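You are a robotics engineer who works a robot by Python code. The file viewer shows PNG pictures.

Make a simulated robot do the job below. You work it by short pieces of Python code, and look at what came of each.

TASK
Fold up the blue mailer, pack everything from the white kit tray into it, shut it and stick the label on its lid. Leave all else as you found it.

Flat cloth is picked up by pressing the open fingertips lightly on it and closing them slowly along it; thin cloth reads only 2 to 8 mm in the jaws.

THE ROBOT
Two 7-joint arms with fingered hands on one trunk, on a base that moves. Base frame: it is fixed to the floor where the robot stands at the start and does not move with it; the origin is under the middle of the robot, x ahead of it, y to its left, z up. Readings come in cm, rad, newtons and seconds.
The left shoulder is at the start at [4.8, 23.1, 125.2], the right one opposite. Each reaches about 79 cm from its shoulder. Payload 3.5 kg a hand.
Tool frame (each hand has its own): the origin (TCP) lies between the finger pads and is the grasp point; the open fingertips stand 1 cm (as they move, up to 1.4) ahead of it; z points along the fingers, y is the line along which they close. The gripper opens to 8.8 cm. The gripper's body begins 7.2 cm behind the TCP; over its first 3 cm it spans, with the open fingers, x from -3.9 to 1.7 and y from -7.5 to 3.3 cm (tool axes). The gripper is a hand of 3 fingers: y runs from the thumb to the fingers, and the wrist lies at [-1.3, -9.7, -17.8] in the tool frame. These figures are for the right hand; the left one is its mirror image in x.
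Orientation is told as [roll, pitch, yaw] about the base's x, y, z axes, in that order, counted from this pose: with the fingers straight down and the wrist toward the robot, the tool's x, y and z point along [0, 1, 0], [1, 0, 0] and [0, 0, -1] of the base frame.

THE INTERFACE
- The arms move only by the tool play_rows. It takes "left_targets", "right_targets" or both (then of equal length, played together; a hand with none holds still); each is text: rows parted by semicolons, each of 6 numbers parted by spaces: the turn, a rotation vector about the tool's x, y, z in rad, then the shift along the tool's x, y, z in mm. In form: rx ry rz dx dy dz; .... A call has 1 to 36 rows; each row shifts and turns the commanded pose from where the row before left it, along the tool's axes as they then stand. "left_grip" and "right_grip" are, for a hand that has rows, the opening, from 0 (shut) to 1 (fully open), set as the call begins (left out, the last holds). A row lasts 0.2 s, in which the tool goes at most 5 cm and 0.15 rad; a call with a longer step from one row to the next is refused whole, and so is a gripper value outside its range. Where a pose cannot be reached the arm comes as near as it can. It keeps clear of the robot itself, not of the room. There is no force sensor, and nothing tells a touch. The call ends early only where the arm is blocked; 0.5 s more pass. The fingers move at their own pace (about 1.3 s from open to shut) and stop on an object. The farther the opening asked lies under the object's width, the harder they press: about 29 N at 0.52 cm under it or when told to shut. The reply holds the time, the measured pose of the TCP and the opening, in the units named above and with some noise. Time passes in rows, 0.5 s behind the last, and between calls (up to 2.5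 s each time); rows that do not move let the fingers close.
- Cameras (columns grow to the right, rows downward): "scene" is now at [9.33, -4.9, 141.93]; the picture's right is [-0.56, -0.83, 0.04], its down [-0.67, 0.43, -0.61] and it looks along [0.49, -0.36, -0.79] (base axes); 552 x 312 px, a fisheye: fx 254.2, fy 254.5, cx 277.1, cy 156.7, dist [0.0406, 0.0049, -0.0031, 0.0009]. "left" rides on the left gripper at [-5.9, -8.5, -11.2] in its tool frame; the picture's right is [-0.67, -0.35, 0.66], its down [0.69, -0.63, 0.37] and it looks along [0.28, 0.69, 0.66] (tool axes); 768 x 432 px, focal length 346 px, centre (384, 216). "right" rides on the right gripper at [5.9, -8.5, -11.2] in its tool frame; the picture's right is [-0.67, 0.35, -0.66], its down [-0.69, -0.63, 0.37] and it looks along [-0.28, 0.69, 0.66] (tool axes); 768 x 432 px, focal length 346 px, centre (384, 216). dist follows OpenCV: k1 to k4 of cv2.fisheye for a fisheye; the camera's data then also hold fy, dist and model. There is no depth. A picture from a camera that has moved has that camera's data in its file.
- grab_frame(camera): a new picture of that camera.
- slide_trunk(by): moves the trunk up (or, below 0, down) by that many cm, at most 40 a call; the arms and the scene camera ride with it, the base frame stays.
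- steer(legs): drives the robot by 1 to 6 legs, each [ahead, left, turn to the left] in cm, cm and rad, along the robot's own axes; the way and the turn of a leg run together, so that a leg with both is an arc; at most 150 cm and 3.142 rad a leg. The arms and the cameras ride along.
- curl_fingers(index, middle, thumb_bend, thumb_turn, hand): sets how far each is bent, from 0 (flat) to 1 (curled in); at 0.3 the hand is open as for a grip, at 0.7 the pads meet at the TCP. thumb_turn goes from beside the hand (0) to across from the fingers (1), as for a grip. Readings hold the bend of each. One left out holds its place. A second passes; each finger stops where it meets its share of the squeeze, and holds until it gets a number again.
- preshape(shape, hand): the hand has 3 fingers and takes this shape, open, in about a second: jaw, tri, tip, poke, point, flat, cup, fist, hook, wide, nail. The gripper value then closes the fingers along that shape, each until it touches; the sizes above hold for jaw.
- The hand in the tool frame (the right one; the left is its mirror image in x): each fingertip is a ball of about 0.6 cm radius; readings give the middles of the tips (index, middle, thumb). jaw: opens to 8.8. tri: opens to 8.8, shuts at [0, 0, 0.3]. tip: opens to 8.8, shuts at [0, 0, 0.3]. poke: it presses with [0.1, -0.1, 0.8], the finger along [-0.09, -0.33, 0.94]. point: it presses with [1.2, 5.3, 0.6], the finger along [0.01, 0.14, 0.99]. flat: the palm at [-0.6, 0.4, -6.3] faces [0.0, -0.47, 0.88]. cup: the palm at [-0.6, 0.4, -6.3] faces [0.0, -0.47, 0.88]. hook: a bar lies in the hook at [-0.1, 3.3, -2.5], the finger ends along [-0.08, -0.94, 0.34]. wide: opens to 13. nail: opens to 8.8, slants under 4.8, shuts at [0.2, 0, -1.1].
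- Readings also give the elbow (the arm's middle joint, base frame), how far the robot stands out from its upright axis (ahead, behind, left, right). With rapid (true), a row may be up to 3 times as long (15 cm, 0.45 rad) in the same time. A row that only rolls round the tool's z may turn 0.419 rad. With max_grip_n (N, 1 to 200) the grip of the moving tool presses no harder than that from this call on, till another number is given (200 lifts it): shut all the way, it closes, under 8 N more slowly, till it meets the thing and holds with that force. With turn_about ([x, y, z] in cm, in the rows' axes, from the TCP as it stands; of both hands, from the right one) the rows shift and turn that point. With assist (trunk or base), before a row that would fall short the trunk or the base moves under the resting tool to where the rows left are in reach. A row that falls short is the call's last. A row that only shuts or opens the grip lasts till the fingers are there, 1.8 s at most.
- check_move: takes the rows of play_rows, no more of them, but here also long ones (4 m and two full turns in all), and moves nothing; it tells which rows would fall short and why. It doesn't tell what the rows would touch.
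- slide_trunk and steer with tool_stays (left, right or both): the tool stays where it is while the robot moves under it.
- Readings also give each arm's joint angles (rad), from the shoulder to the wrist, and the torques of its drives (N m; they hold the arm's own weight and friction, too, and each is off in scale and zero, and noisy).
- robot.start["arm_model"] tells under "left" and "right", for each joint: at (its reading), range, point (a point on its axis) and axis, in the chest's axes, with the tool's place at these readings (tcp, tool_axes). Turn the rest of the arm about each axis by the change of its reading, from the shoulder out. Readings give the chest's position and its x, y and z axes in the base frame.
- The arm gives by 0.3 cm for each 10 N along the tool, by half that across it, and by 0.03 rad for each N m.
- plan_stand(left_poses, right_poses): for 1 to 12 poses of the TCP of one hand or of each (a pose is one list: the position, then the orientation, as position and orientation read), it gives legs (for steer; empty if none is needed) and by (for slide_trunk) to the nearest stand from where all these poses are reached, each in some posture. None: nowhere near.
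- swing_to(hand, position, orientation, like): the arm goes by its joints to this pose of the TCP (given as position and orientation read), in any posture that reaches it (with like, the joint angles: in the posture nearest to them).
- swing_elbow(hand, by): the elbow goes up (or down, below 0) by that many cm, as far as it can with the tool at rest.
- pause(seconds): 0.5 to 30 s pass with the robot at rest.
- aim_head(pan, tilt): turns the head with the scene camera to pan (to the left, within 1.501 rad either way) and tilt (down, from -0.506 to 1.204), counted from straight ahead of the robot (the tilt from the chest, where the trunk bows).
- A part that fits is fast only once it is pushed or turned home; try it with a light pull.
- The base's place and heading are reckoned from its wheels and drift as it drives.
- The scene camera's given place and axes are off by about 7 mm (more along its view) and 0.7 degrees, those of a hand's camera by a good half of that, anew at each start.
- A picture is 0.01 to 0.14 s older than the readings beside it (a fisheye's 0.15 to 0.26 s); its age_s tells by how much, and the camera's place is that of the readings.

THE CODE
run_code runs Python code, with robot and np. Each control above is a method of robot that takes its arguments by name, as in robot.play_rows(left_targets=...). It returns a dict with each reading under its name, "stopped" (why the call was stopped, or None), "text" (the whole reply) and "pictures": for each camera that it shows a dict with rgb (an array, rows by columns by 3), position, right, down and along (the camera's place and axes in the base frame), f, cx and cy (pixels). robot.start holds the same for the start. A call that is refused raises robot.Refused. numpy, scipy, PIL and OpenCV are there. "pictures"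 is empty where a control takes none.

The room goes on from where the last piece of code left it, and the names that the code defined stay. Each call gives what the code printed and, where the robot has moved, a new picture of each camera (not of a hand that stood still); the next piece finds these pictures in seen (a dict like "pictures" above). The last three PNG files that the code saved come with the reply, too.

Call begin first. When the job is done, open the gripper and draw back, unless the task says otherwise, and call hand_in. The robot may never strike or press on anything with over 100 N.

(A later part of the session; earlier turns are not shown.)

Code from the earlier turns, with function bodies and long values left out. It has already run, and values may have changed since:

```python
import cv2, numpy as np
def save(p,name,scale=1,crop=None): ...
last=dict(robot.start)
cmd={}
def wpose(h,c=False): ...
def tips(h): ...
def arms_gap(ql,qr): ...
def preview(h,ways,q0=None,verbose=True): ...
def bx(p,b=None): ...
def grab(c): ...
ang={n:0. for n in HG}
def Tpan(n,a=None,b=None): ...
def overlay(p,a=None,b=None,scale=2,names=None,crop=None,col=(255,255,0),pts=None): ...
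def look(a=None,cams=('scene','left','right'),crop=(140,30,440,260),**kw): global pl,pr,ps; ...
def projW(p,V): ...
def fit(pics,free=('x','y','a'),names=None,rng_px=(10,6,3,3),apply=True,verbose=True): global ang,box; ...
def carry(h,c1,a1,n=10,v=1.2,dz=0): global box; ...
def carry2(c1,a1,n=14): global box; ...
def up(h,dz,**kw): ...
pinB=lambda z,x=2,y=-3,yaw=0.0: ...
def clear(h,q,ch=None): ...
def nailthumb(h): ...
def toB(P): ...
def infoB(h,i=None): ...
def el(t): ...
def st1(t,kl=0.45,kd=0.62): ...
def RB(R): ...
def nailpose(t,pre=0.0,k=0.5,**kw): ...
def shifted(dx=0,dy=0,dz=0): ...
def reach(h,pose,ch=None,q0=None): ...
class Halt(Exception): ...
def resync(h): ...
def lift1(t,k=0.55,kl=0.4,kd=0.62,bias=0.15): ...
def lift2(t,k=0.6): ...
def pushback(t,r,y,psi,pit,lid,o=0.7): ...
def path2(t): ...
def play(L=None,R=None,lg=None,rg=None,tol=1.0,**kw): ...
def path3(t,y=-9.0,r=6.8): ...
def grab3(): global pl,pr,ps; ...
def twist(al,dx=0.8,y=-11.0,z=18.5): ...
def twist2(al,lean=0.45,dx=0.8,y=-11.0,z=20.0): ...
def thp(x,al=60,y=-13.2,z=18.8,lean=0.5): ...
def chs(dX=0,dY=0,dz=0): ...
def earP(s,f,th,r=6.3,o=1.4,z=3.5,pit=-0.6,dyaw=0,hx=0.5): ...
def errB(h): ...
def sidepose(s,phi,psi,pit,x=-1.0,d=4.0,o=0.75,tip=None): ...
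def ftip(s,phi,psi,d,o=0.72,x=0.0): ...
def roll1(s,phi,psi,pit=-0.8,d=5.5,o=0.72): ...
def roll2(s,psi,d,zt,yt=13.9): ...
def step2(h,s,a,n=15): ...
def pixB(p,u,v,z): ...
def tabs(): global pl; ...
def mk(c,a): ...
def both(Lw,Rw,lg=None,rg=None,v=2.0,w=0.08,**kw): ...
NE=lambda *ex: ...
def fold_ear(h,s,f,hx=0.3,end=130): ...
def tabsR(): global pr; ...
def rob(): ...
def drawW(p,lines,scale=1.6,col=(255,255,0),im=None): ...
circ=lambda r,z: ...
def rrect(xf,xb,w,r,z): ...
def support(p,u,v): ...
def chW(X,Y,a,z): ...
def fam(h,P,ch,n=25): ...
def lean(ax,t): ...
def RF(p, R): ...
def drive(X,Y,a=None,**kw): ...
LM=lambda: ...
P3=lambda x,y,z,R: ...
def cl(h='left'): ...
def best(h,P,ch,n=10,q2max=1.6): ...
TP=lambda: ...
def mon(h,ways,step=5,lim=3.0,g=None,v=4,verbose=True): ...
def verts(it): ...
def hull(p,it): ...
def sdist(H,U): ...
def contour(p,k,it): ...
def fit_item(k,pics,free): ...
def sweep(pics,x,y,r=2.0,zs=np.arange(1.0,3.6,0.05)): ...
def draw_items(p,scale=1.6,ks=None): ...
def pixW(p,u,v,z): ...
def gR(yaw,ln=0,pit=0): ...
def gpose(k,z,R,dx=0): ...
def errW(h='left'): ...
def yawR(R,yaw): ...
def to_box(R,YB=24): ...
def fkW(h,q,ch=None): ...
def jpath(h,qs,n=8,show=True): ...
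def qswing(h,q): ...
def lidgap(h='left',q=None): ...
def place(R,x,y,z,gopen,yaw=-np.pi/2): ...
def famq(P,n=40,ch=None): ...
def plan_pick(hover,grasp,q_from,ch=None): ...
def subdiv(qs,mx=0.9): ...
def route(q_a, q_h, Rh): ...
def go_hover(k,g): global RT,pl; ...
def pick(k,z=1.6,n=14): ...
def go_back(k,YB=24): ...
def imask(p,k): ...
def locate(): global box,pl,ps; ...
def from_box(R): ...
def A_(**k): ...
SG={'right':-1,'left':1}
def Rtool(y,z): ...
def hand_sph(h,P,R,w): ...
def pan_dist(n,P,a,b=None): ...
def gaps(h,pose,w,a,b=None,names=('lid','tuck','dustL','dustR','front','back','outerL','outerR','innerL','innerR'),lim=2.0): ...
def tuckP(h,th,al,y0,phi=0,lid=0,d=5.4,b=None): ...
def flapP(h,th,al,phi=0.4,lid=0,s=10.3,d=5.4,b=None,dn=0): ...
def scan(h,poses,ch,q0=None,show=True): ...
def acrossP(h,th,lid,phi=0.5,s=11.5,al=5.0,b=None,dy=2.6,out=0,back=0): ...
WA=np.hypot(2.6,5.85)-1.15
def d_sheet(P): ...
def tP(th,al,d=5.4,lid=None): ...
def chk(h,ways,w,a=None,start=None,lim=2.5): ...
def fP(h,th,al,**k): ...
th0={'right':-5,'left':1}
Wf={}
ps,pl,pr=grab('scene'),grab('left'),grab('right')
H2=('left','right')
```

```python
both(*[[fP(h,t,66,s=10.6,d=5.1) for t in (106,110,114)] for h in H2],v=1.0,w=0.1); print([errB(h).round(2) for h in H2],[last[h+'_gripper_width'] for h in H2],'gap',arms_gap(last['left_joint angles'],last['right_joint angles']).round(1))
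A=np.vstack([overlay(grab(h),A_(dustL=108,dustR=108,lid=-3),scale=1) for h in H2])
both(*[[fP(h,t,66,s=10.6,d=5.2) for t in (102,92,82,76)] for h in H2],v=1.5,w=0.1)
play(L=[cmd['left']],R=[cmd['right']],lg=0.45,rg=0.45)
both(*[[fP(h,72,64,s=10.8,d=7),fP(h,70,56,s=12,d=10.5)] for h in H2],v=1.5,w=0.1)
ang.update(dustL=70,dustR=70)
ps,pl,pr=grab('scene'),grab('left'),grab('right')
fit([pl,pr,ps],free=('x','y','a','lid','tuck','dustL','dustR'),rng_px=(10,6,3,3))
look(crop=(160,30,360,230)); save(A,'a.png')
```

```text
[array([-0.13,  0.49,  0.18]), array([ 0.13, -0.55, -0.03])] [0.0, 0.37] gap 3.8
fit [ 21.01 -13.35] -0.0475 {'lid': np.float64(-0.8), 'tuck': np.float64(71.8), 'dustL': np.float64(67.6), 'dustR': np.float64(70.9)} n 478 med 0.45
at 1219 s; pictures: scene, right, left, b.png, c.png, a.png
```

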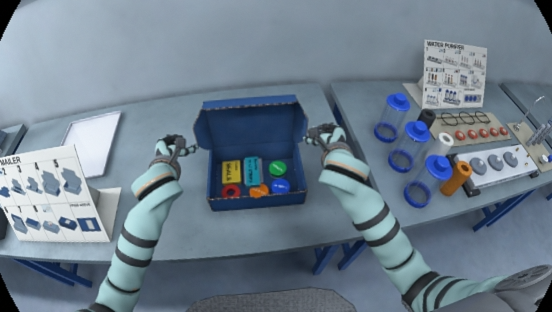

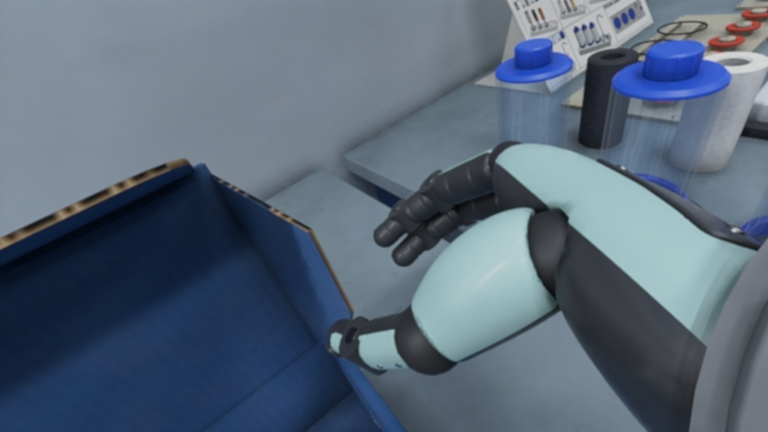

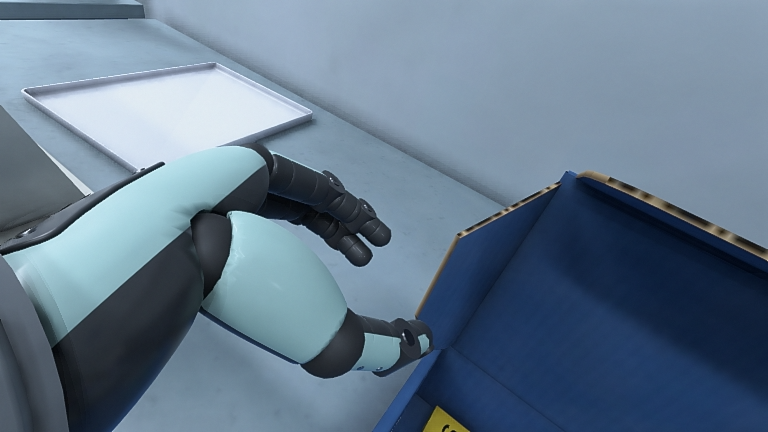

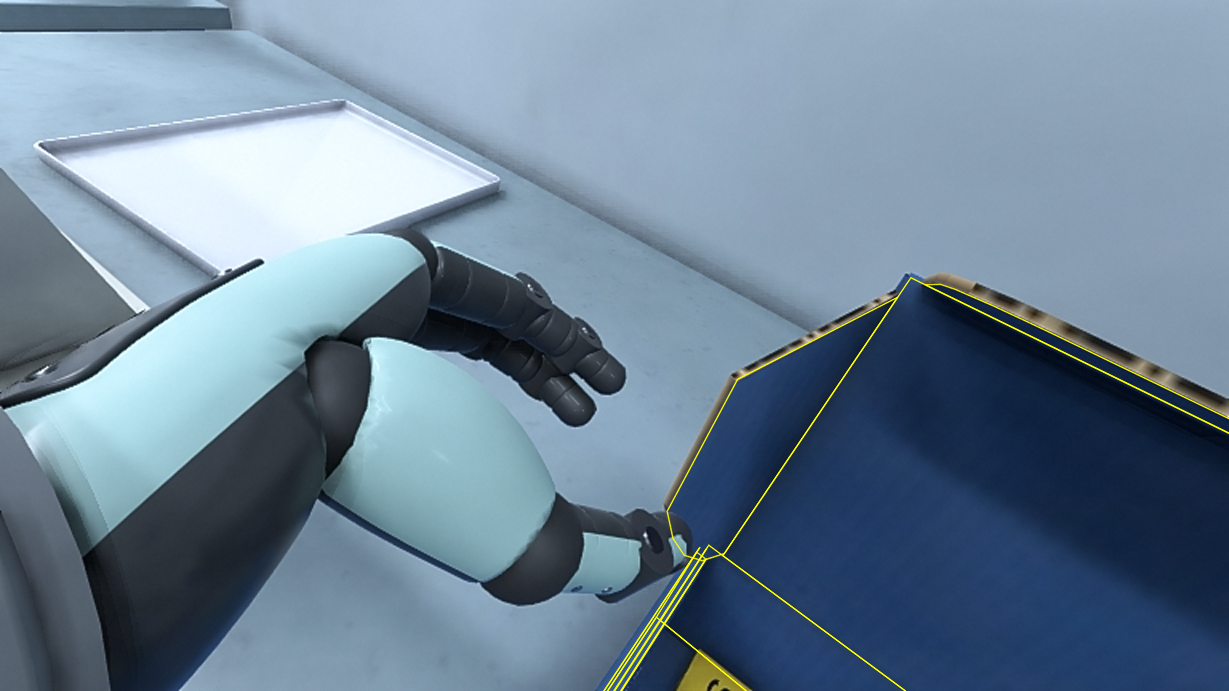

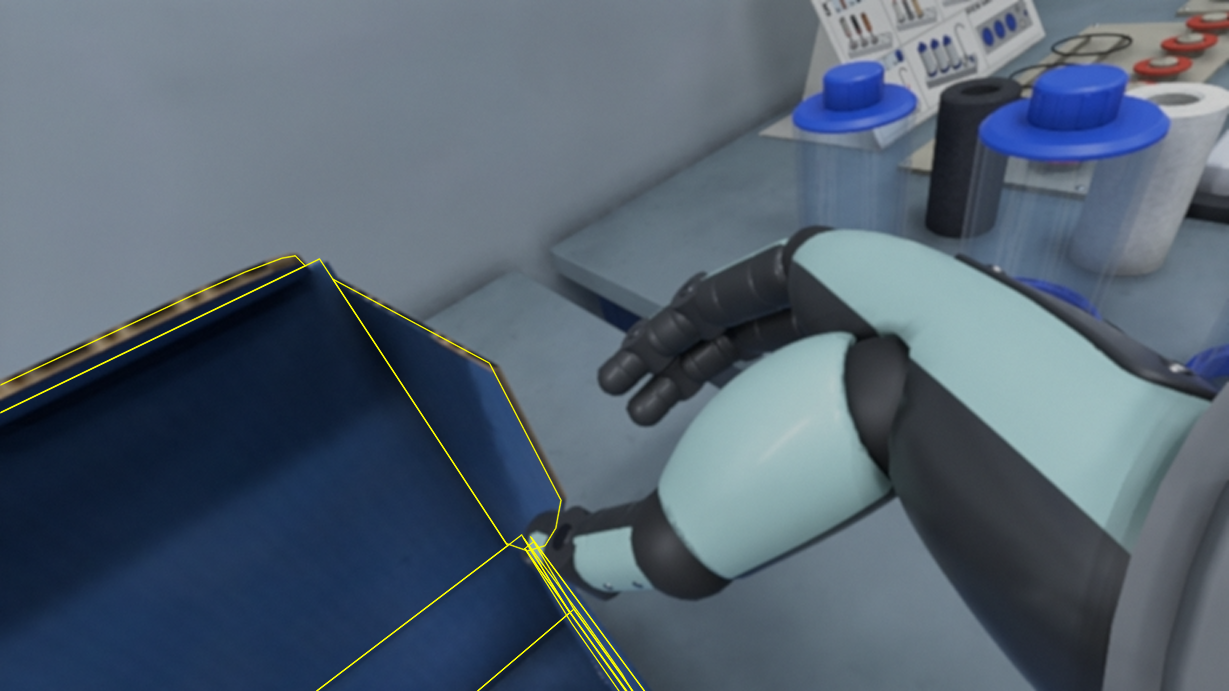

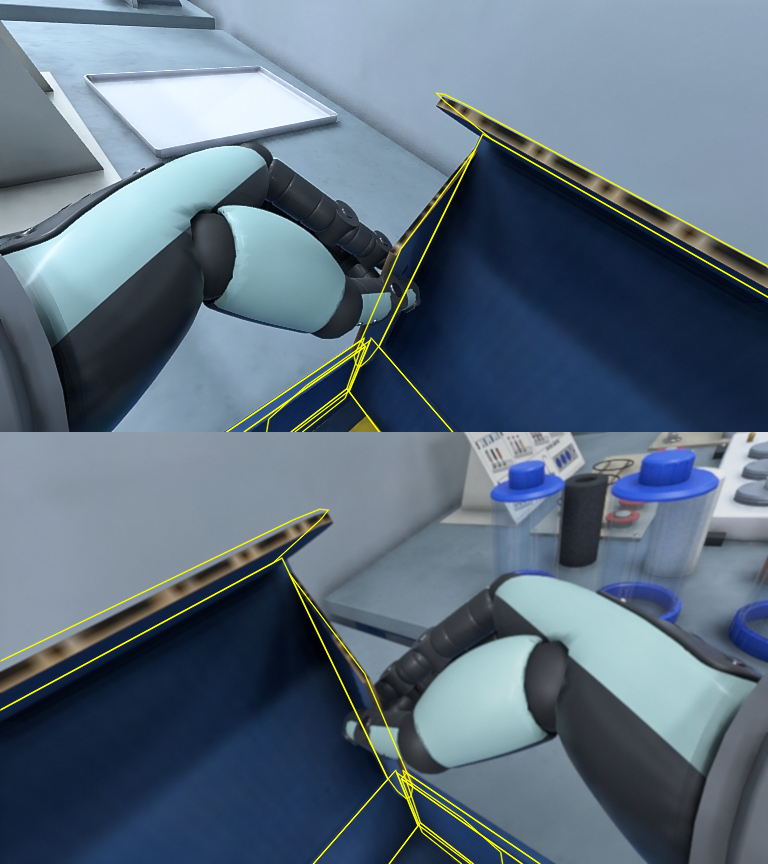

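```python
ang.update(dustL=66.5,dustR=69.5)
def aP(h,th,lid,**k): return acrossP(h,th,lid,**k)
Wa={}
for h in H2:
    sg=SG[h]; th=ang['dustL' if h=='left' else 'dustR']
    via=(bx([1.5,sg*20.5,21]),fP(h,20,20)[1])
    Wa[h]=[via,aP(h,th,-0.8,out=3.0),aP(h,th,-0.8,out=1.0)]
    chk(h,Wa[h],WA); preview(h,Wa[h]+[aP(h,97,l) for l in (0,10,20,30,40,50)])
```

```text
left gaps {'lid': (1.0, 0, '16/17'), 'dustL': (1.0, 0, '16/17')}
left preview {'sheet': 4.3, 'table': 12.4, 'jars': 56.1, 'wall': 34.3} gap 22.1 ikerr 0.02 margin 0.25 q [ 0.39  0.49 -0.34  1.35  2.33 -0.92 -0.83]
right gaps {'lid': (0.7, 0, '16/17'), 'dustR': (0.7, 0, '16/17')}
right preview {'sheet': 58.6, 'table': 12.4, 'jars': 5.5, 'wall': 36.4} gap 22.9 ikerr 0.02 margin 0.22 q [ 0.4   0.51 -0.35  1.33  2.37 -0.93 -0.85]
at 1219 s; pictures: none, as the robot has not moved
```

```python
mon('right',Wa['right'],step=9,v=3,g=0.6)
mon('left',Wa['left'],step=6,v=3,g=0.6,lim=2.5)
ps,pl,pr=grab('scene'),grab('left'),grab('right')
fit([pl,pr,ps],free=('x','y','a','lid','tuck','dustL','dustR'),rng_px=(6,4,3,3),apply=False)
look(crop=(160,30,360,230))
for h in H2: print(h,last[h+'_gripper_width'],np.round(last[h+'_fingertips'],2).tolist(),np.round([toB(t) for t in tips(h)],2).tolist())
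```

```text
min sheet 61.2  clr {'sheet': 64.3, 'table': 20.5, 'jars': 6.9, 'wall': 36.4} elbow [ -2. -44.  34.] q [ 1.01  0.5  -0.53  0.54  2.45 -1.44  0.14]
  min sheet 4.6  clr {'sheet': 7.2, 'table': 20.9, 'jars': 59.5, 'wall': 34.4} elbow [ 1. 22. 34.] q [ 0.99  0.55 -0.6   0.64  2.49 -1.38  0.16]
fit [ 21.11 -13.45] -0.0527 {'lid': np.float64(-1.1), 'tuck': np.float64(70.3), 'dustL': np.float64(68.0), 'dustR': np.float64(75.4)} n 764 med 0.55
left 5.08 [[-0.5, 3.16, 0.37], [0.85, 3.14, 0.25], [0.0, -3.16, 0.08]] [[11.11, 12.79, 19.88], [11.32, 13.49, 18.74], [5.51, 15.76, 19.98]]
right 5.3 [[0.49, 3.22, 0.33], [-0.92, 3.11, 0.43], [0.0, -3.34, 0.31]] [[11.33, -12.43, 19.41], [11.38, -13.02, 18.12], [5.41, -15.3, 19.38]]
at 1232 s; pictures: scene, right, left, a.png, b.png, c.png
```

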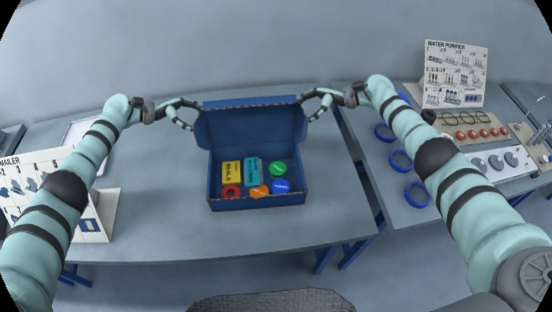

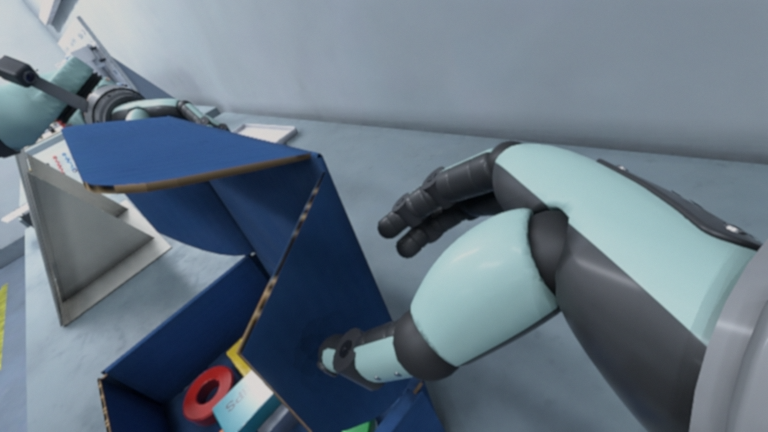

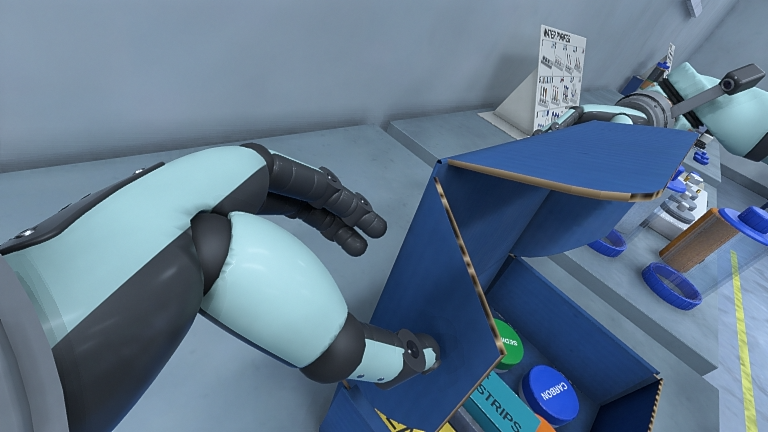

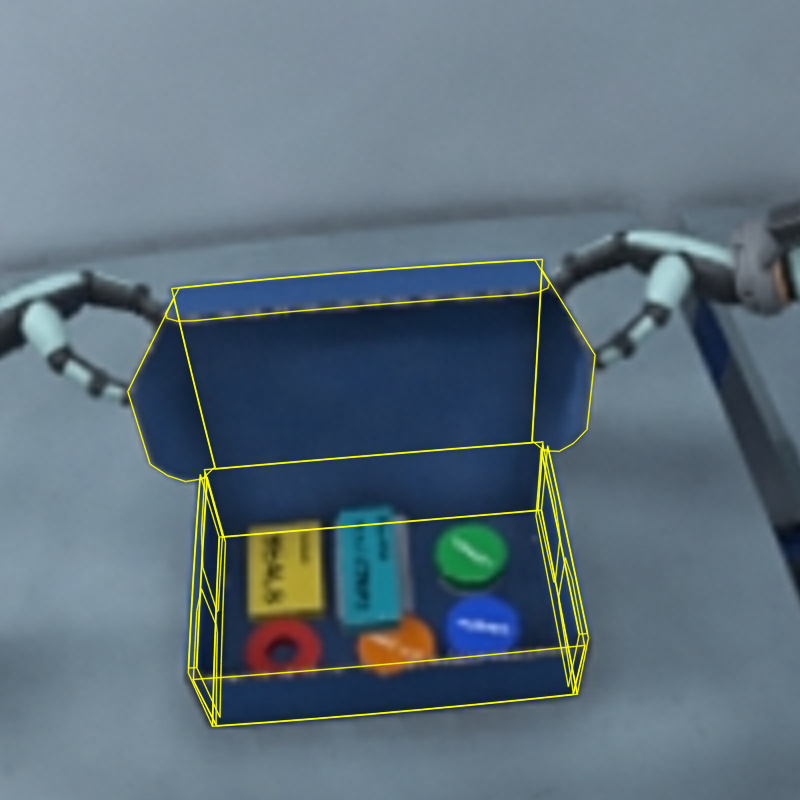

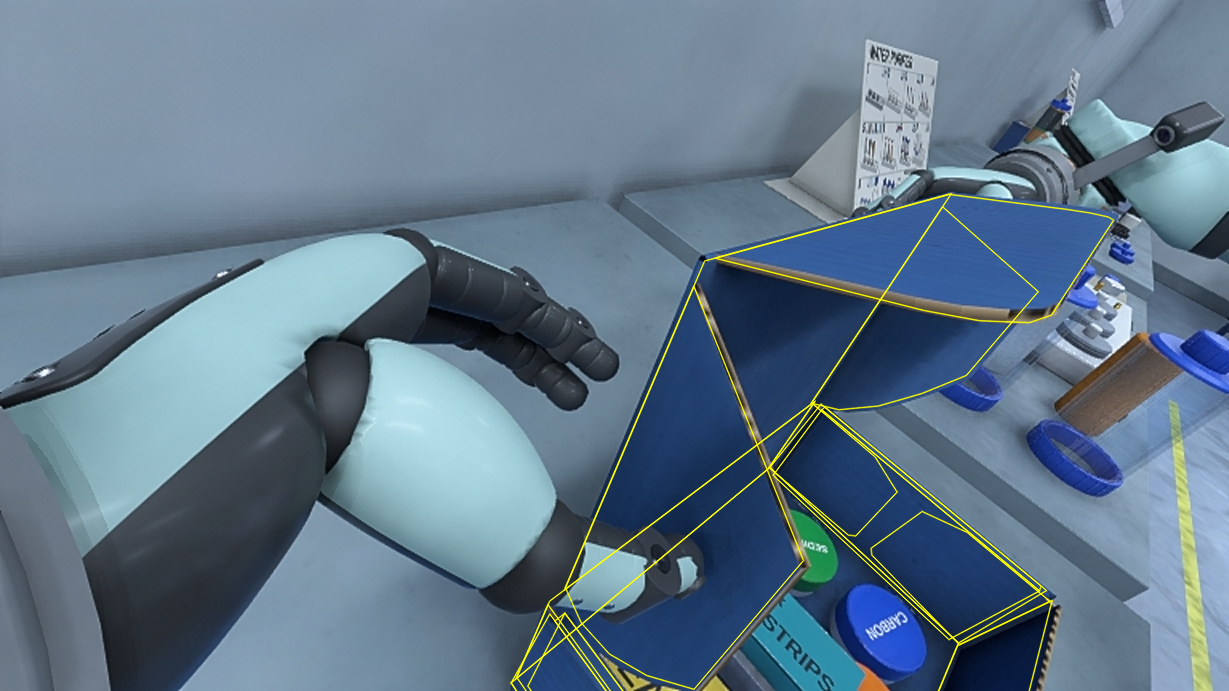

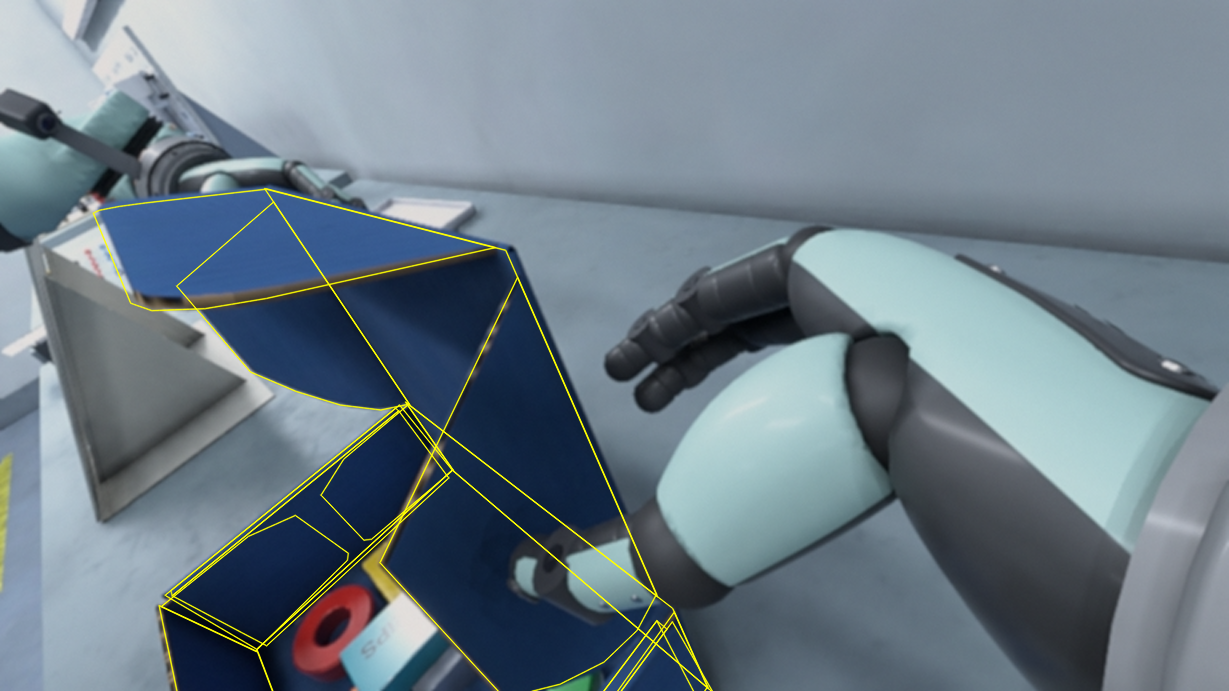

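```python
box=mk(np.array([21.0,-13.35]),-0.053)
both(*[[aP(h,t,-0.8,back=0.3) for t in (70,76,82,88,94,100)] for h in H2],v=0.8,w=0.1); print([errB(h).round(2) for h in H2])
ang.update(dustL=98,dustR=98)
ps,pl,pr=grab('scene'),grab('left'),grab('right')
fit([pl,pr,ps],free=('lid','tuck','dustL','dustR'),rng_px=(8,5,3,3))
look(crop=(160,30,360,230))
```

```text
[array([ 0.14,  0.02, -0.06]), array([ 0.35,  0.05, -0.36])]
fit [ 21.   -13.35] -0.053 {'lid': np.float64(-0.1), 'tuck': np.float64(74.1), 'dustL': np.float64(102.4), 'dustR': np.float64(103.5)} n 762 med 0.57
at 1234 s; pictures: scene, right, left, a.png, b.png, c.png
```

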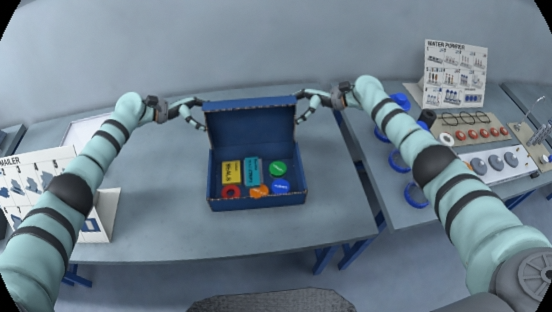

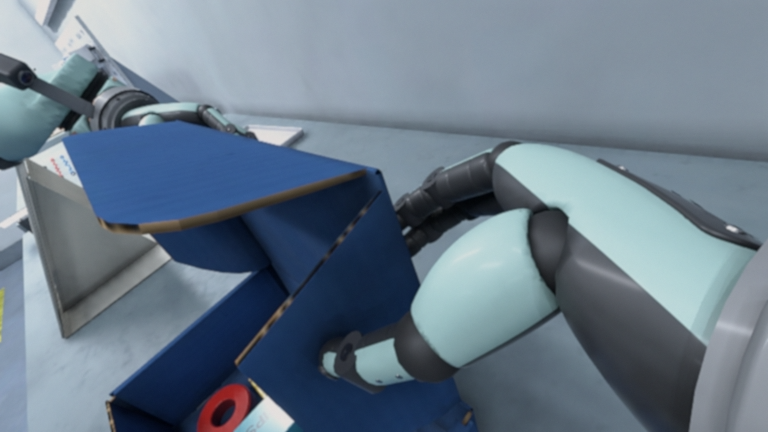

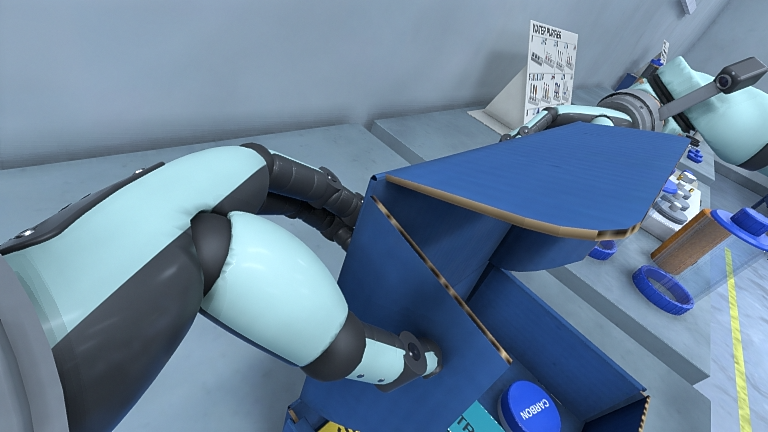

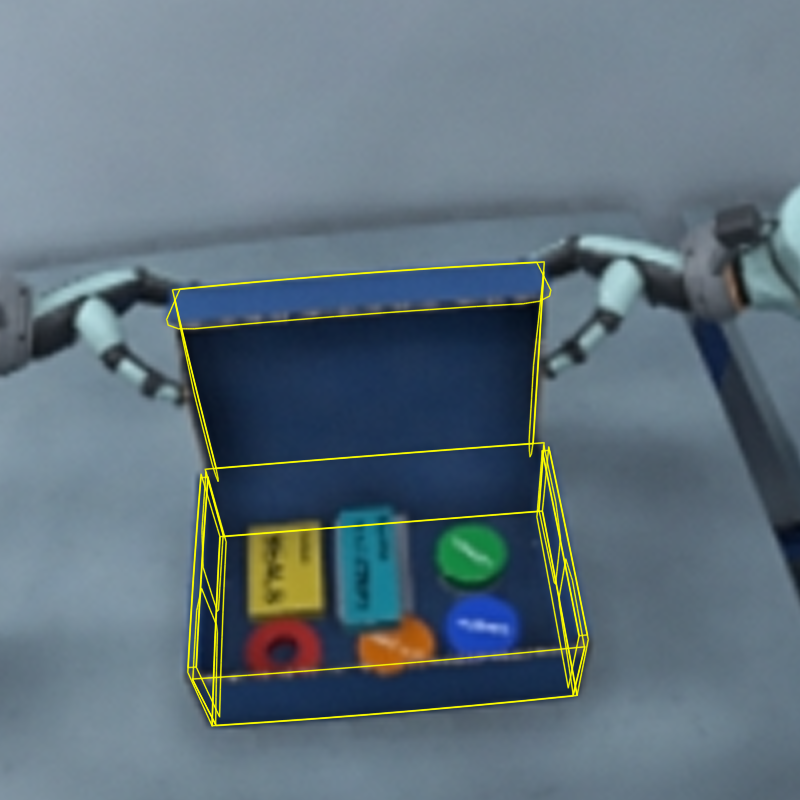

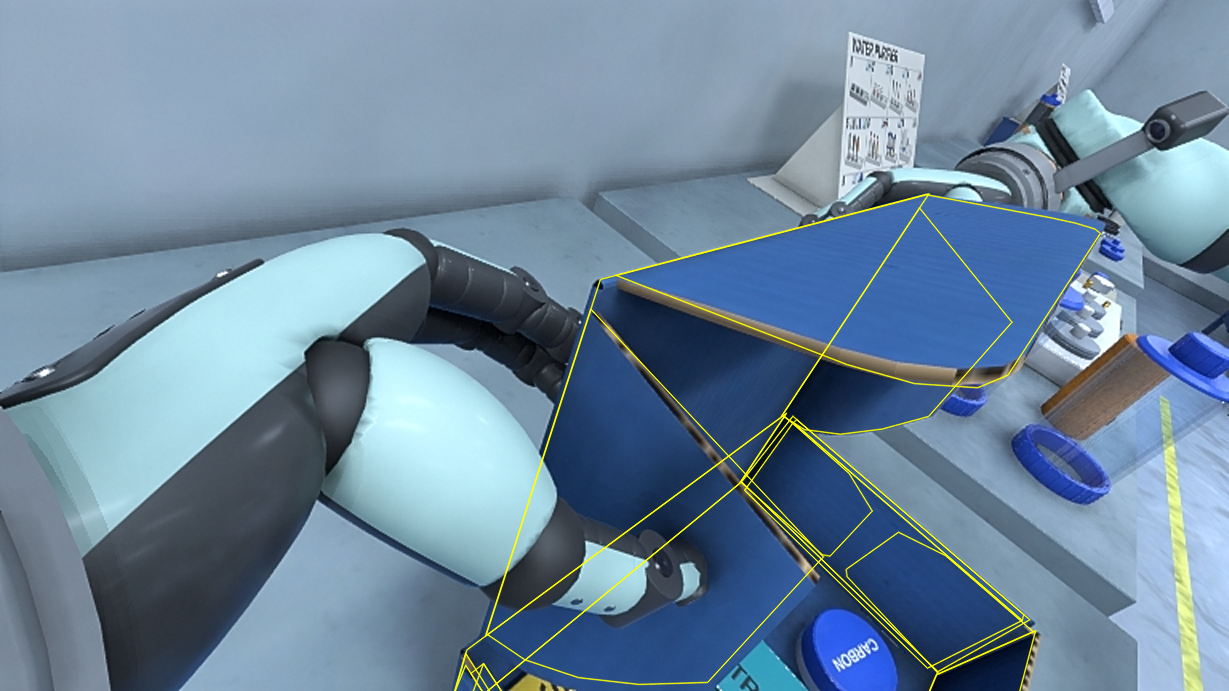

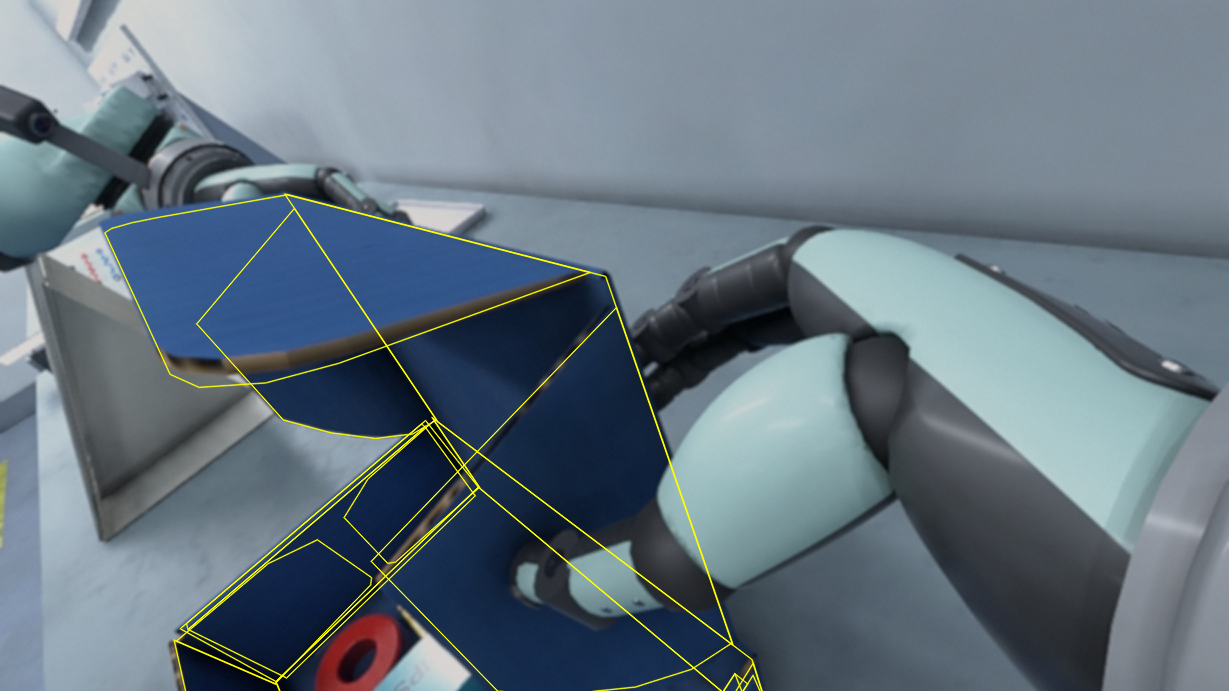

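```python
both(*[[aP(h,99,l,back=0.1) for l in (3,7,11,15,19,23,27,30)] for h in H2],v=1.0,w=0.08); print([errB(h).round(2) for h in H2])
ang.update(dustL=100,dustR=100,lid=28,tuck=72)
ps,pl,pr=grab('scene'),grab('left'),grab('right')
fit([pl,pr,ps],free=('x','y','a','lid','back'),rng_px=(10,6,3,3),apply=False)
look(crop=(160,30,360,230))
```

```text
[array([ 0.17, -0.06,  0.01]), array([ 0.22,  0.12, -0.31])]
fit [ 20.91 -13.35] -0.0518 {'lid': np.float64(18.8), 'back': np.float64(92.1)} n 709 med 0.47
at 1236 s; pictures: scene, right, left, a.png, b.png, c.png
```

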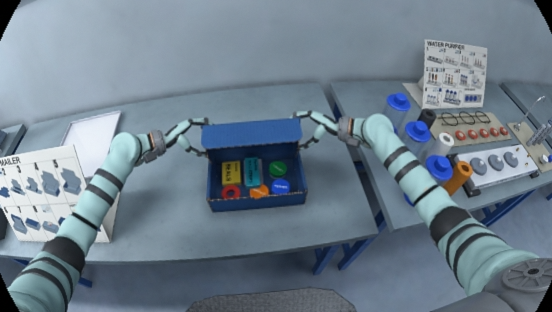

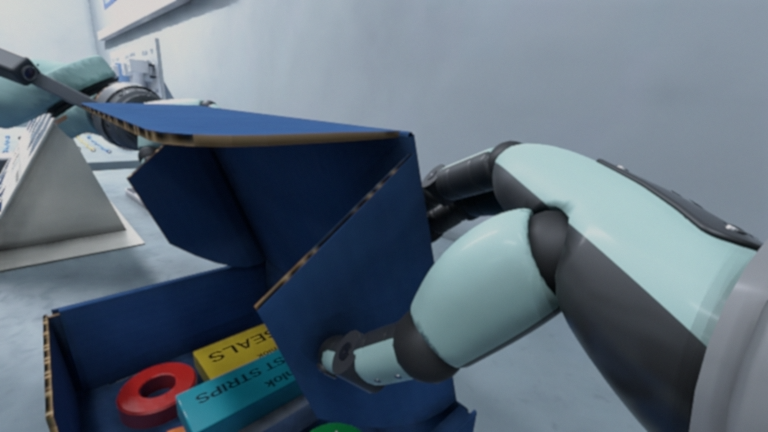

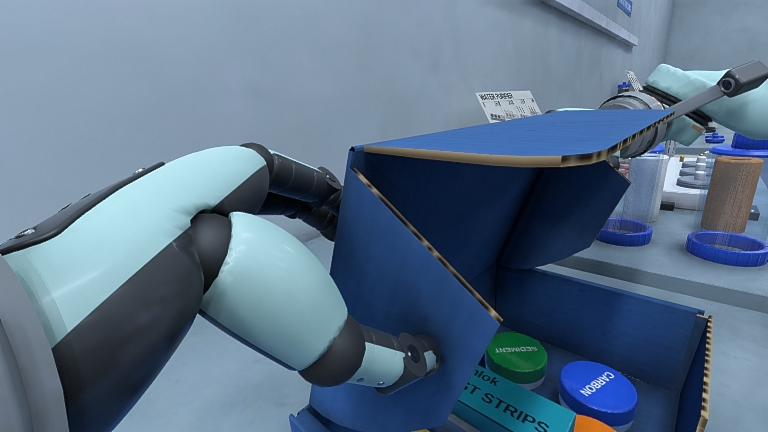

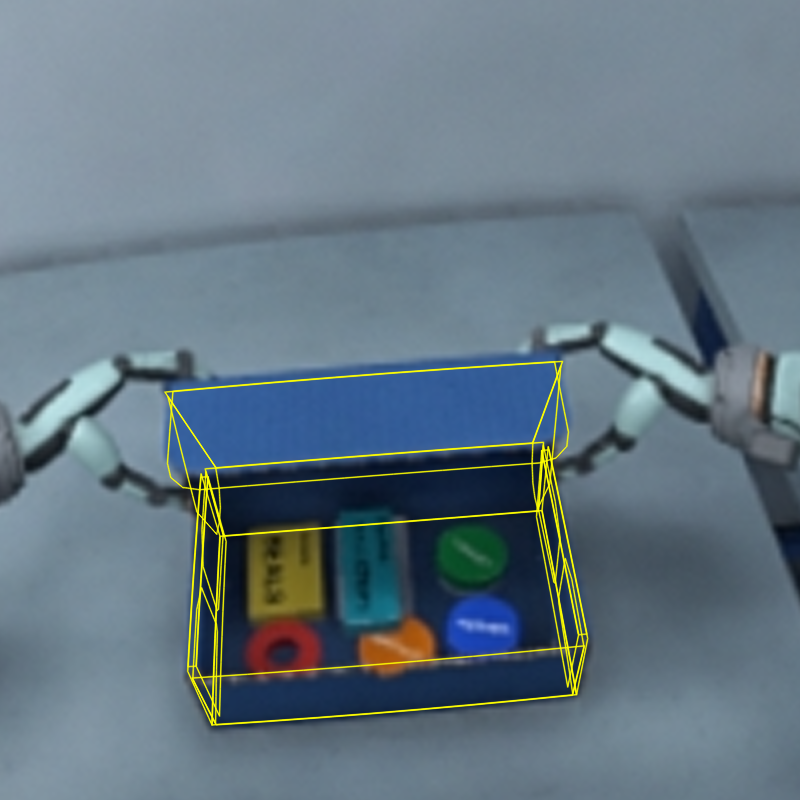

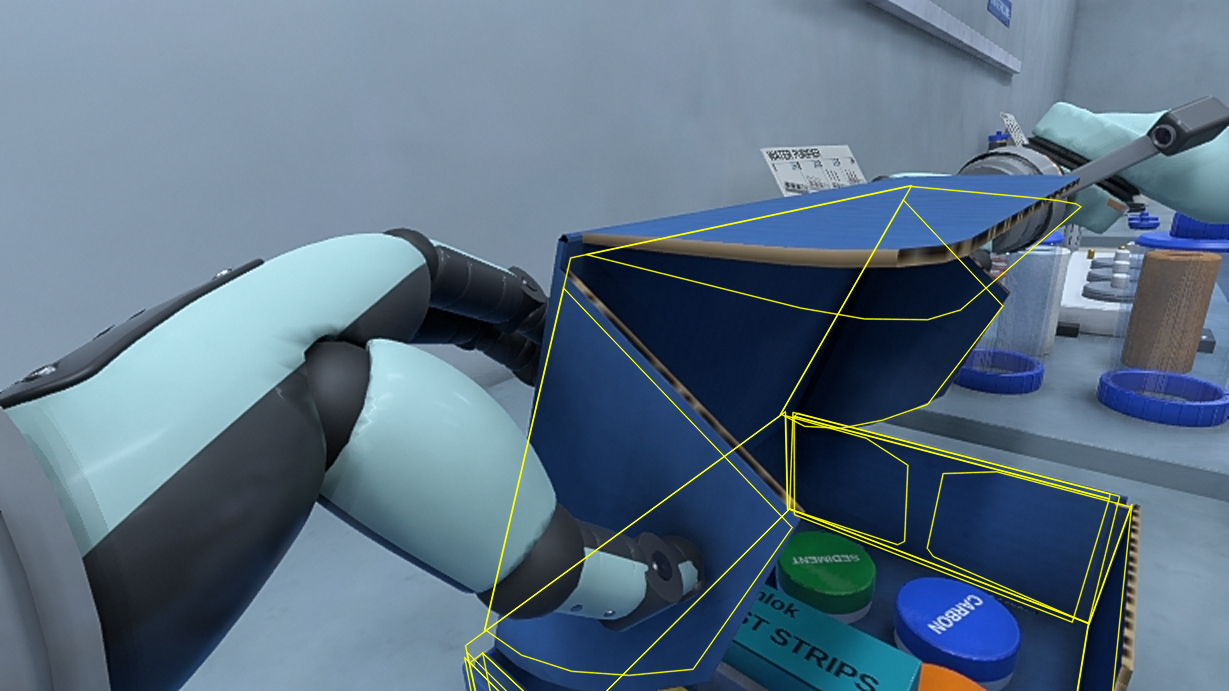

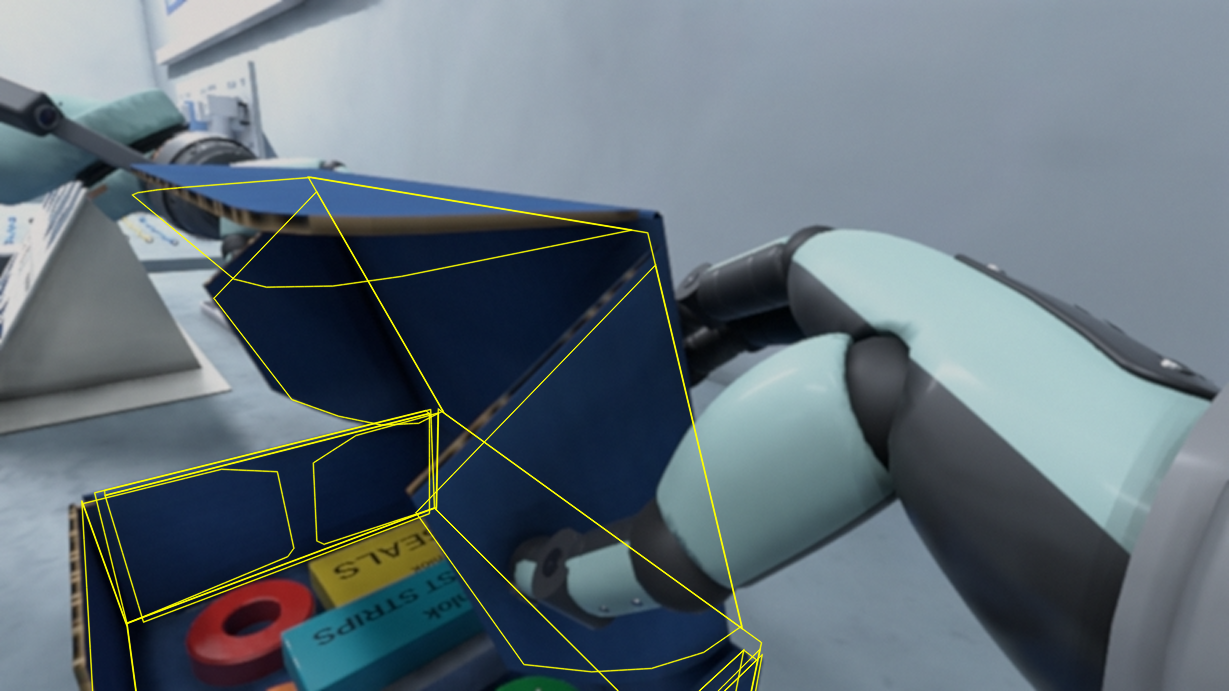

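```python
box=mk(np.array([20.91,-13.35]),-0.052); ang.update(back=92)
both(*[[aP(h,98,l,back=0.0) for l in (25,29,33,37,41,45,48)] for h in H2],v=1.0,w=0.08); print([errB(h).round(2) for h in H2])
ang.update(dustL=99,dustR=99,lid=45,tuck=72)
ps,pl,pr=grab('scene'),grab('left'),grab('right')
fit([pl,pr,ps],free=('x','y','a','lid','back'),rng_px=(10,6,3,3))
look(crop=(160,30,360,230)); cl('left'); cl('right')
```

```text
[array([-0.08, -0.04,  0.1 ]), array([ 0.25,  0.02, -0.31])]
fit [ 19.34 -13.42] -0.0505 {'lid': np.float64(45.4), 'back': np.float64(90.1)} n 670 med 0.57
  clr {'sheet': 9.7, 'table': 11.9, 'jars': 56.6, 'wall': 49.3} elbow [-15.  24.  20.] q [ 0.32  0.42 -0.24  1.4   2.23 -0.99 -0.82]
  clr {'sheet': 58.9, 'table': 11.4, 'jars': 8.1, 'wall': 50.8} elbow [-19. -45.  19.] q [ 0.32  0.38 -0.19  1.38  2.22 -1.04 -0.82]
at 1239 s; pictures: scene, right, left, a.png, b.png, c.png
```

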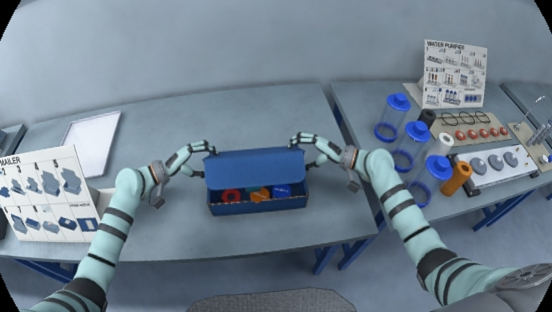

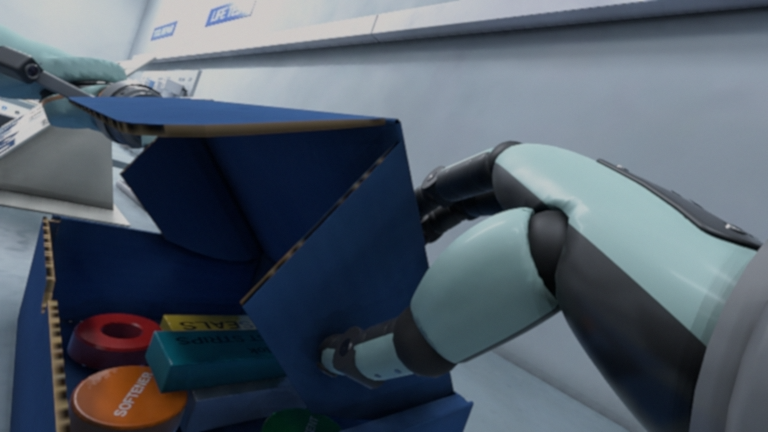

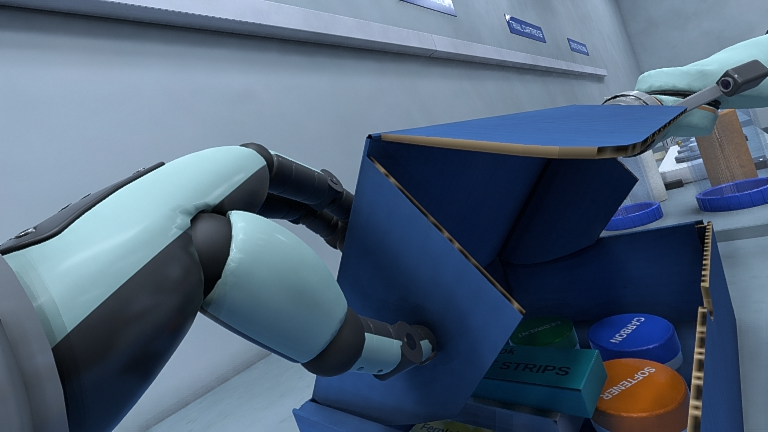

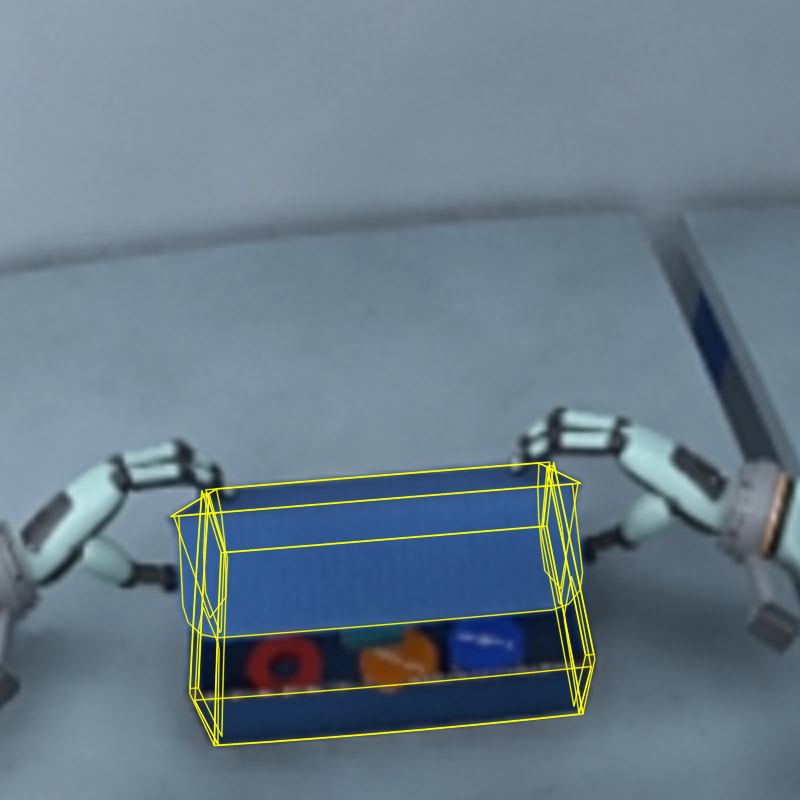

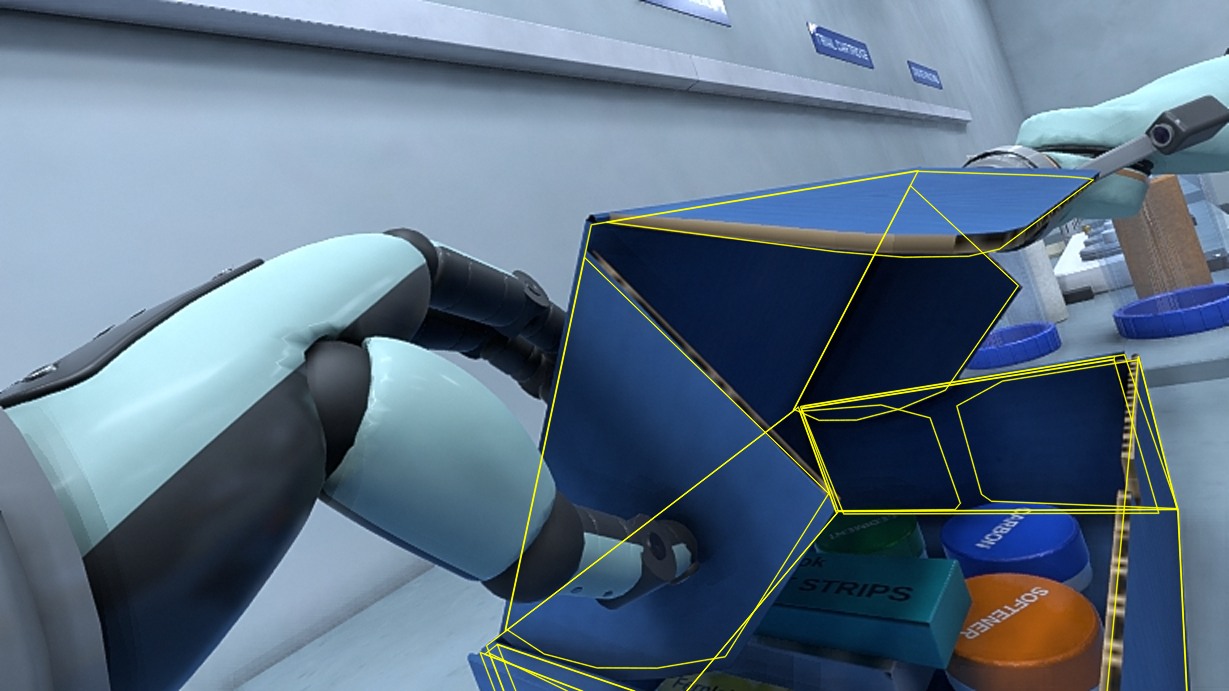

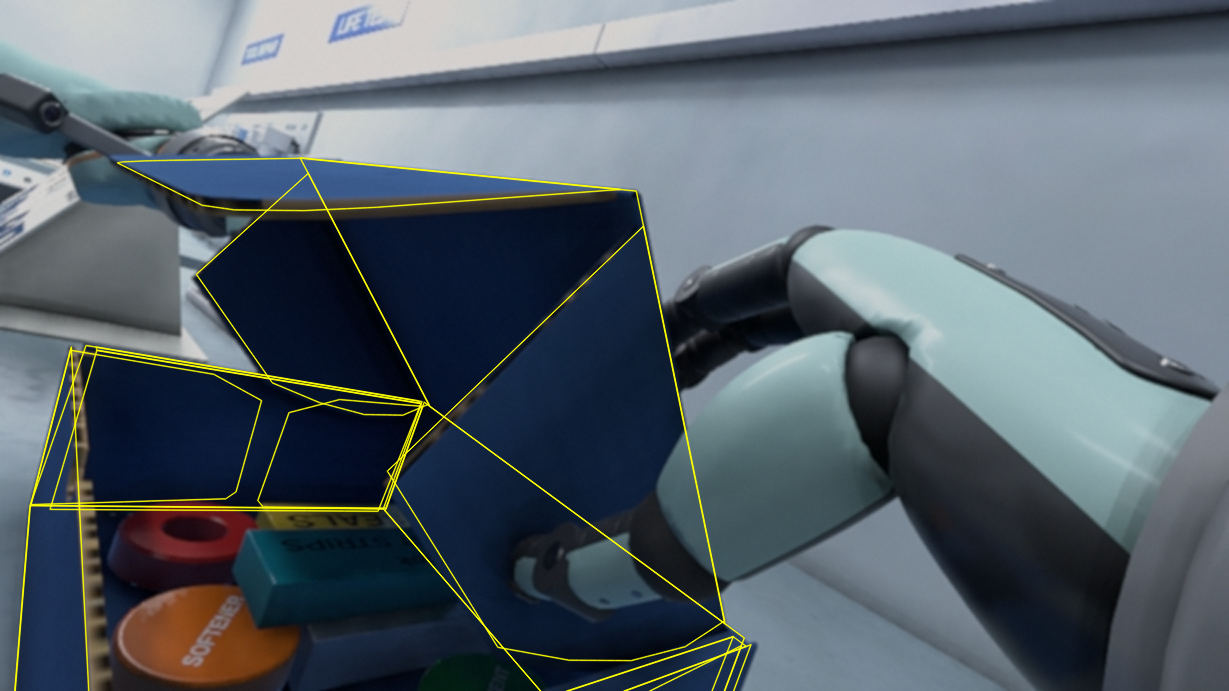

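```python
ang.update(back=91.0,lid=44.0); box=mk(np.array([19.4,-13.4]),-0.051)
for h in H2:
    Rl,tl=Tpan('lid'); print(h,(((tips(h)-tl)@Rl)-[16.3,0,0]).round(2).tolist())
both(*[[aP(h,97,l,s=s,back=0.0) for l,s in ((47,10.4),(50,10.4),(53,10.6),(56,10.9),(59,11.2))] for h in H2],v=1.0,w=0.08) if False else None
print([toB(wpose(h,True)[0]).round(2) for h in H2]); print([[toB(aP(h,98,l,s=s)[0]).round(2) for l,s in((44,11.5),(44,10.5),(47,10.5))] for h in H2])
```

```text
left [[11.03, 9.31, -0.41], [9.81, 10.07, -0.43], [10.02, 12.12, 4.74]]
right [[10.51, -9.1, -0.41], [9.27, -9.63, -0.82], [9.61, -11.86, 5.22]]
[array([-0.5 , 11.09, 13.95]), array([ -0.53, -10.83,  13.95])]
[[array([-1.33, 10.96, 14.82]), array([-0.62, 10.96, 14.11]), array([-0.93, 10.96, 13.63])], [array([ -1.33, -10.96,  14.82]), array([ -0.62, -10.96,  14.11]), array([ -0.93, -10.96,  13.63])]]
at 1239 s; pictures: none, as the robot has not moved
```

```python
both(*[[aP(h,97,l,s=s,back=0.0) for l,s in ((48,10.4),(51,10.6),(54,10.8),(56,11.0))] for h in H2],v=1.0,w=0.08); print([errB(h).round(2) for h in H2])
ang.update(lid=53); ps,pl,pr=grab('scene'),grab('left'),grab('right'); fit([pl,pr,ps],free=('x','y','a','lid'),rng_px=(10,6,3,3))
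both(*[aP(h,97,56,s=11.2,out=1.3) for h in H2],v=0.6)
both(*[[aP(h,97,l,s=11.2,out=1.3) for l in (52,48,44,40)] for h in H2],v=1.0,w=0.08)
ang.update(lid=45,dustL=87,dustR=87)
ps,pl,pr=grab('scene'),grab('left'),grab('right')
fit([pl,pr,ps],free=('x','y','a','lid','back'),rng_px=(14,8,4,3))
look(crop=(160,30,360,230))
for h in H2:
    Rl,tl=Tpan('lid'); print(h,(((tips(h)-tl)@Rl)-[16.3,0,0]).round(2).tolist())
```

```text
[array([-0.01, -0.04,  0.13]), array([ 0.19,  0.06, -0.14])]
fit [ 18.78 -13.43] -0.0653 {'lid': np.float64(55.1)} n 620 med 0.39
fit [ 18.25 -13.78] -0.1099 {'lid': np.float64(40.1), 'back': np.float64(92.6)} n 654 med 0.56
left [[11.43, 10.97, -1.12], [10.17, 11.61, -1.28], [11.27, 13.59, 4.88]]
right [[10.31, -10.08, -1.82], [9.07, -10.7, -2.06], [9.94, -13.13, 4.04]]
at 1242 s; pictures: scene, right, left, a.png, b.png, c.png
```

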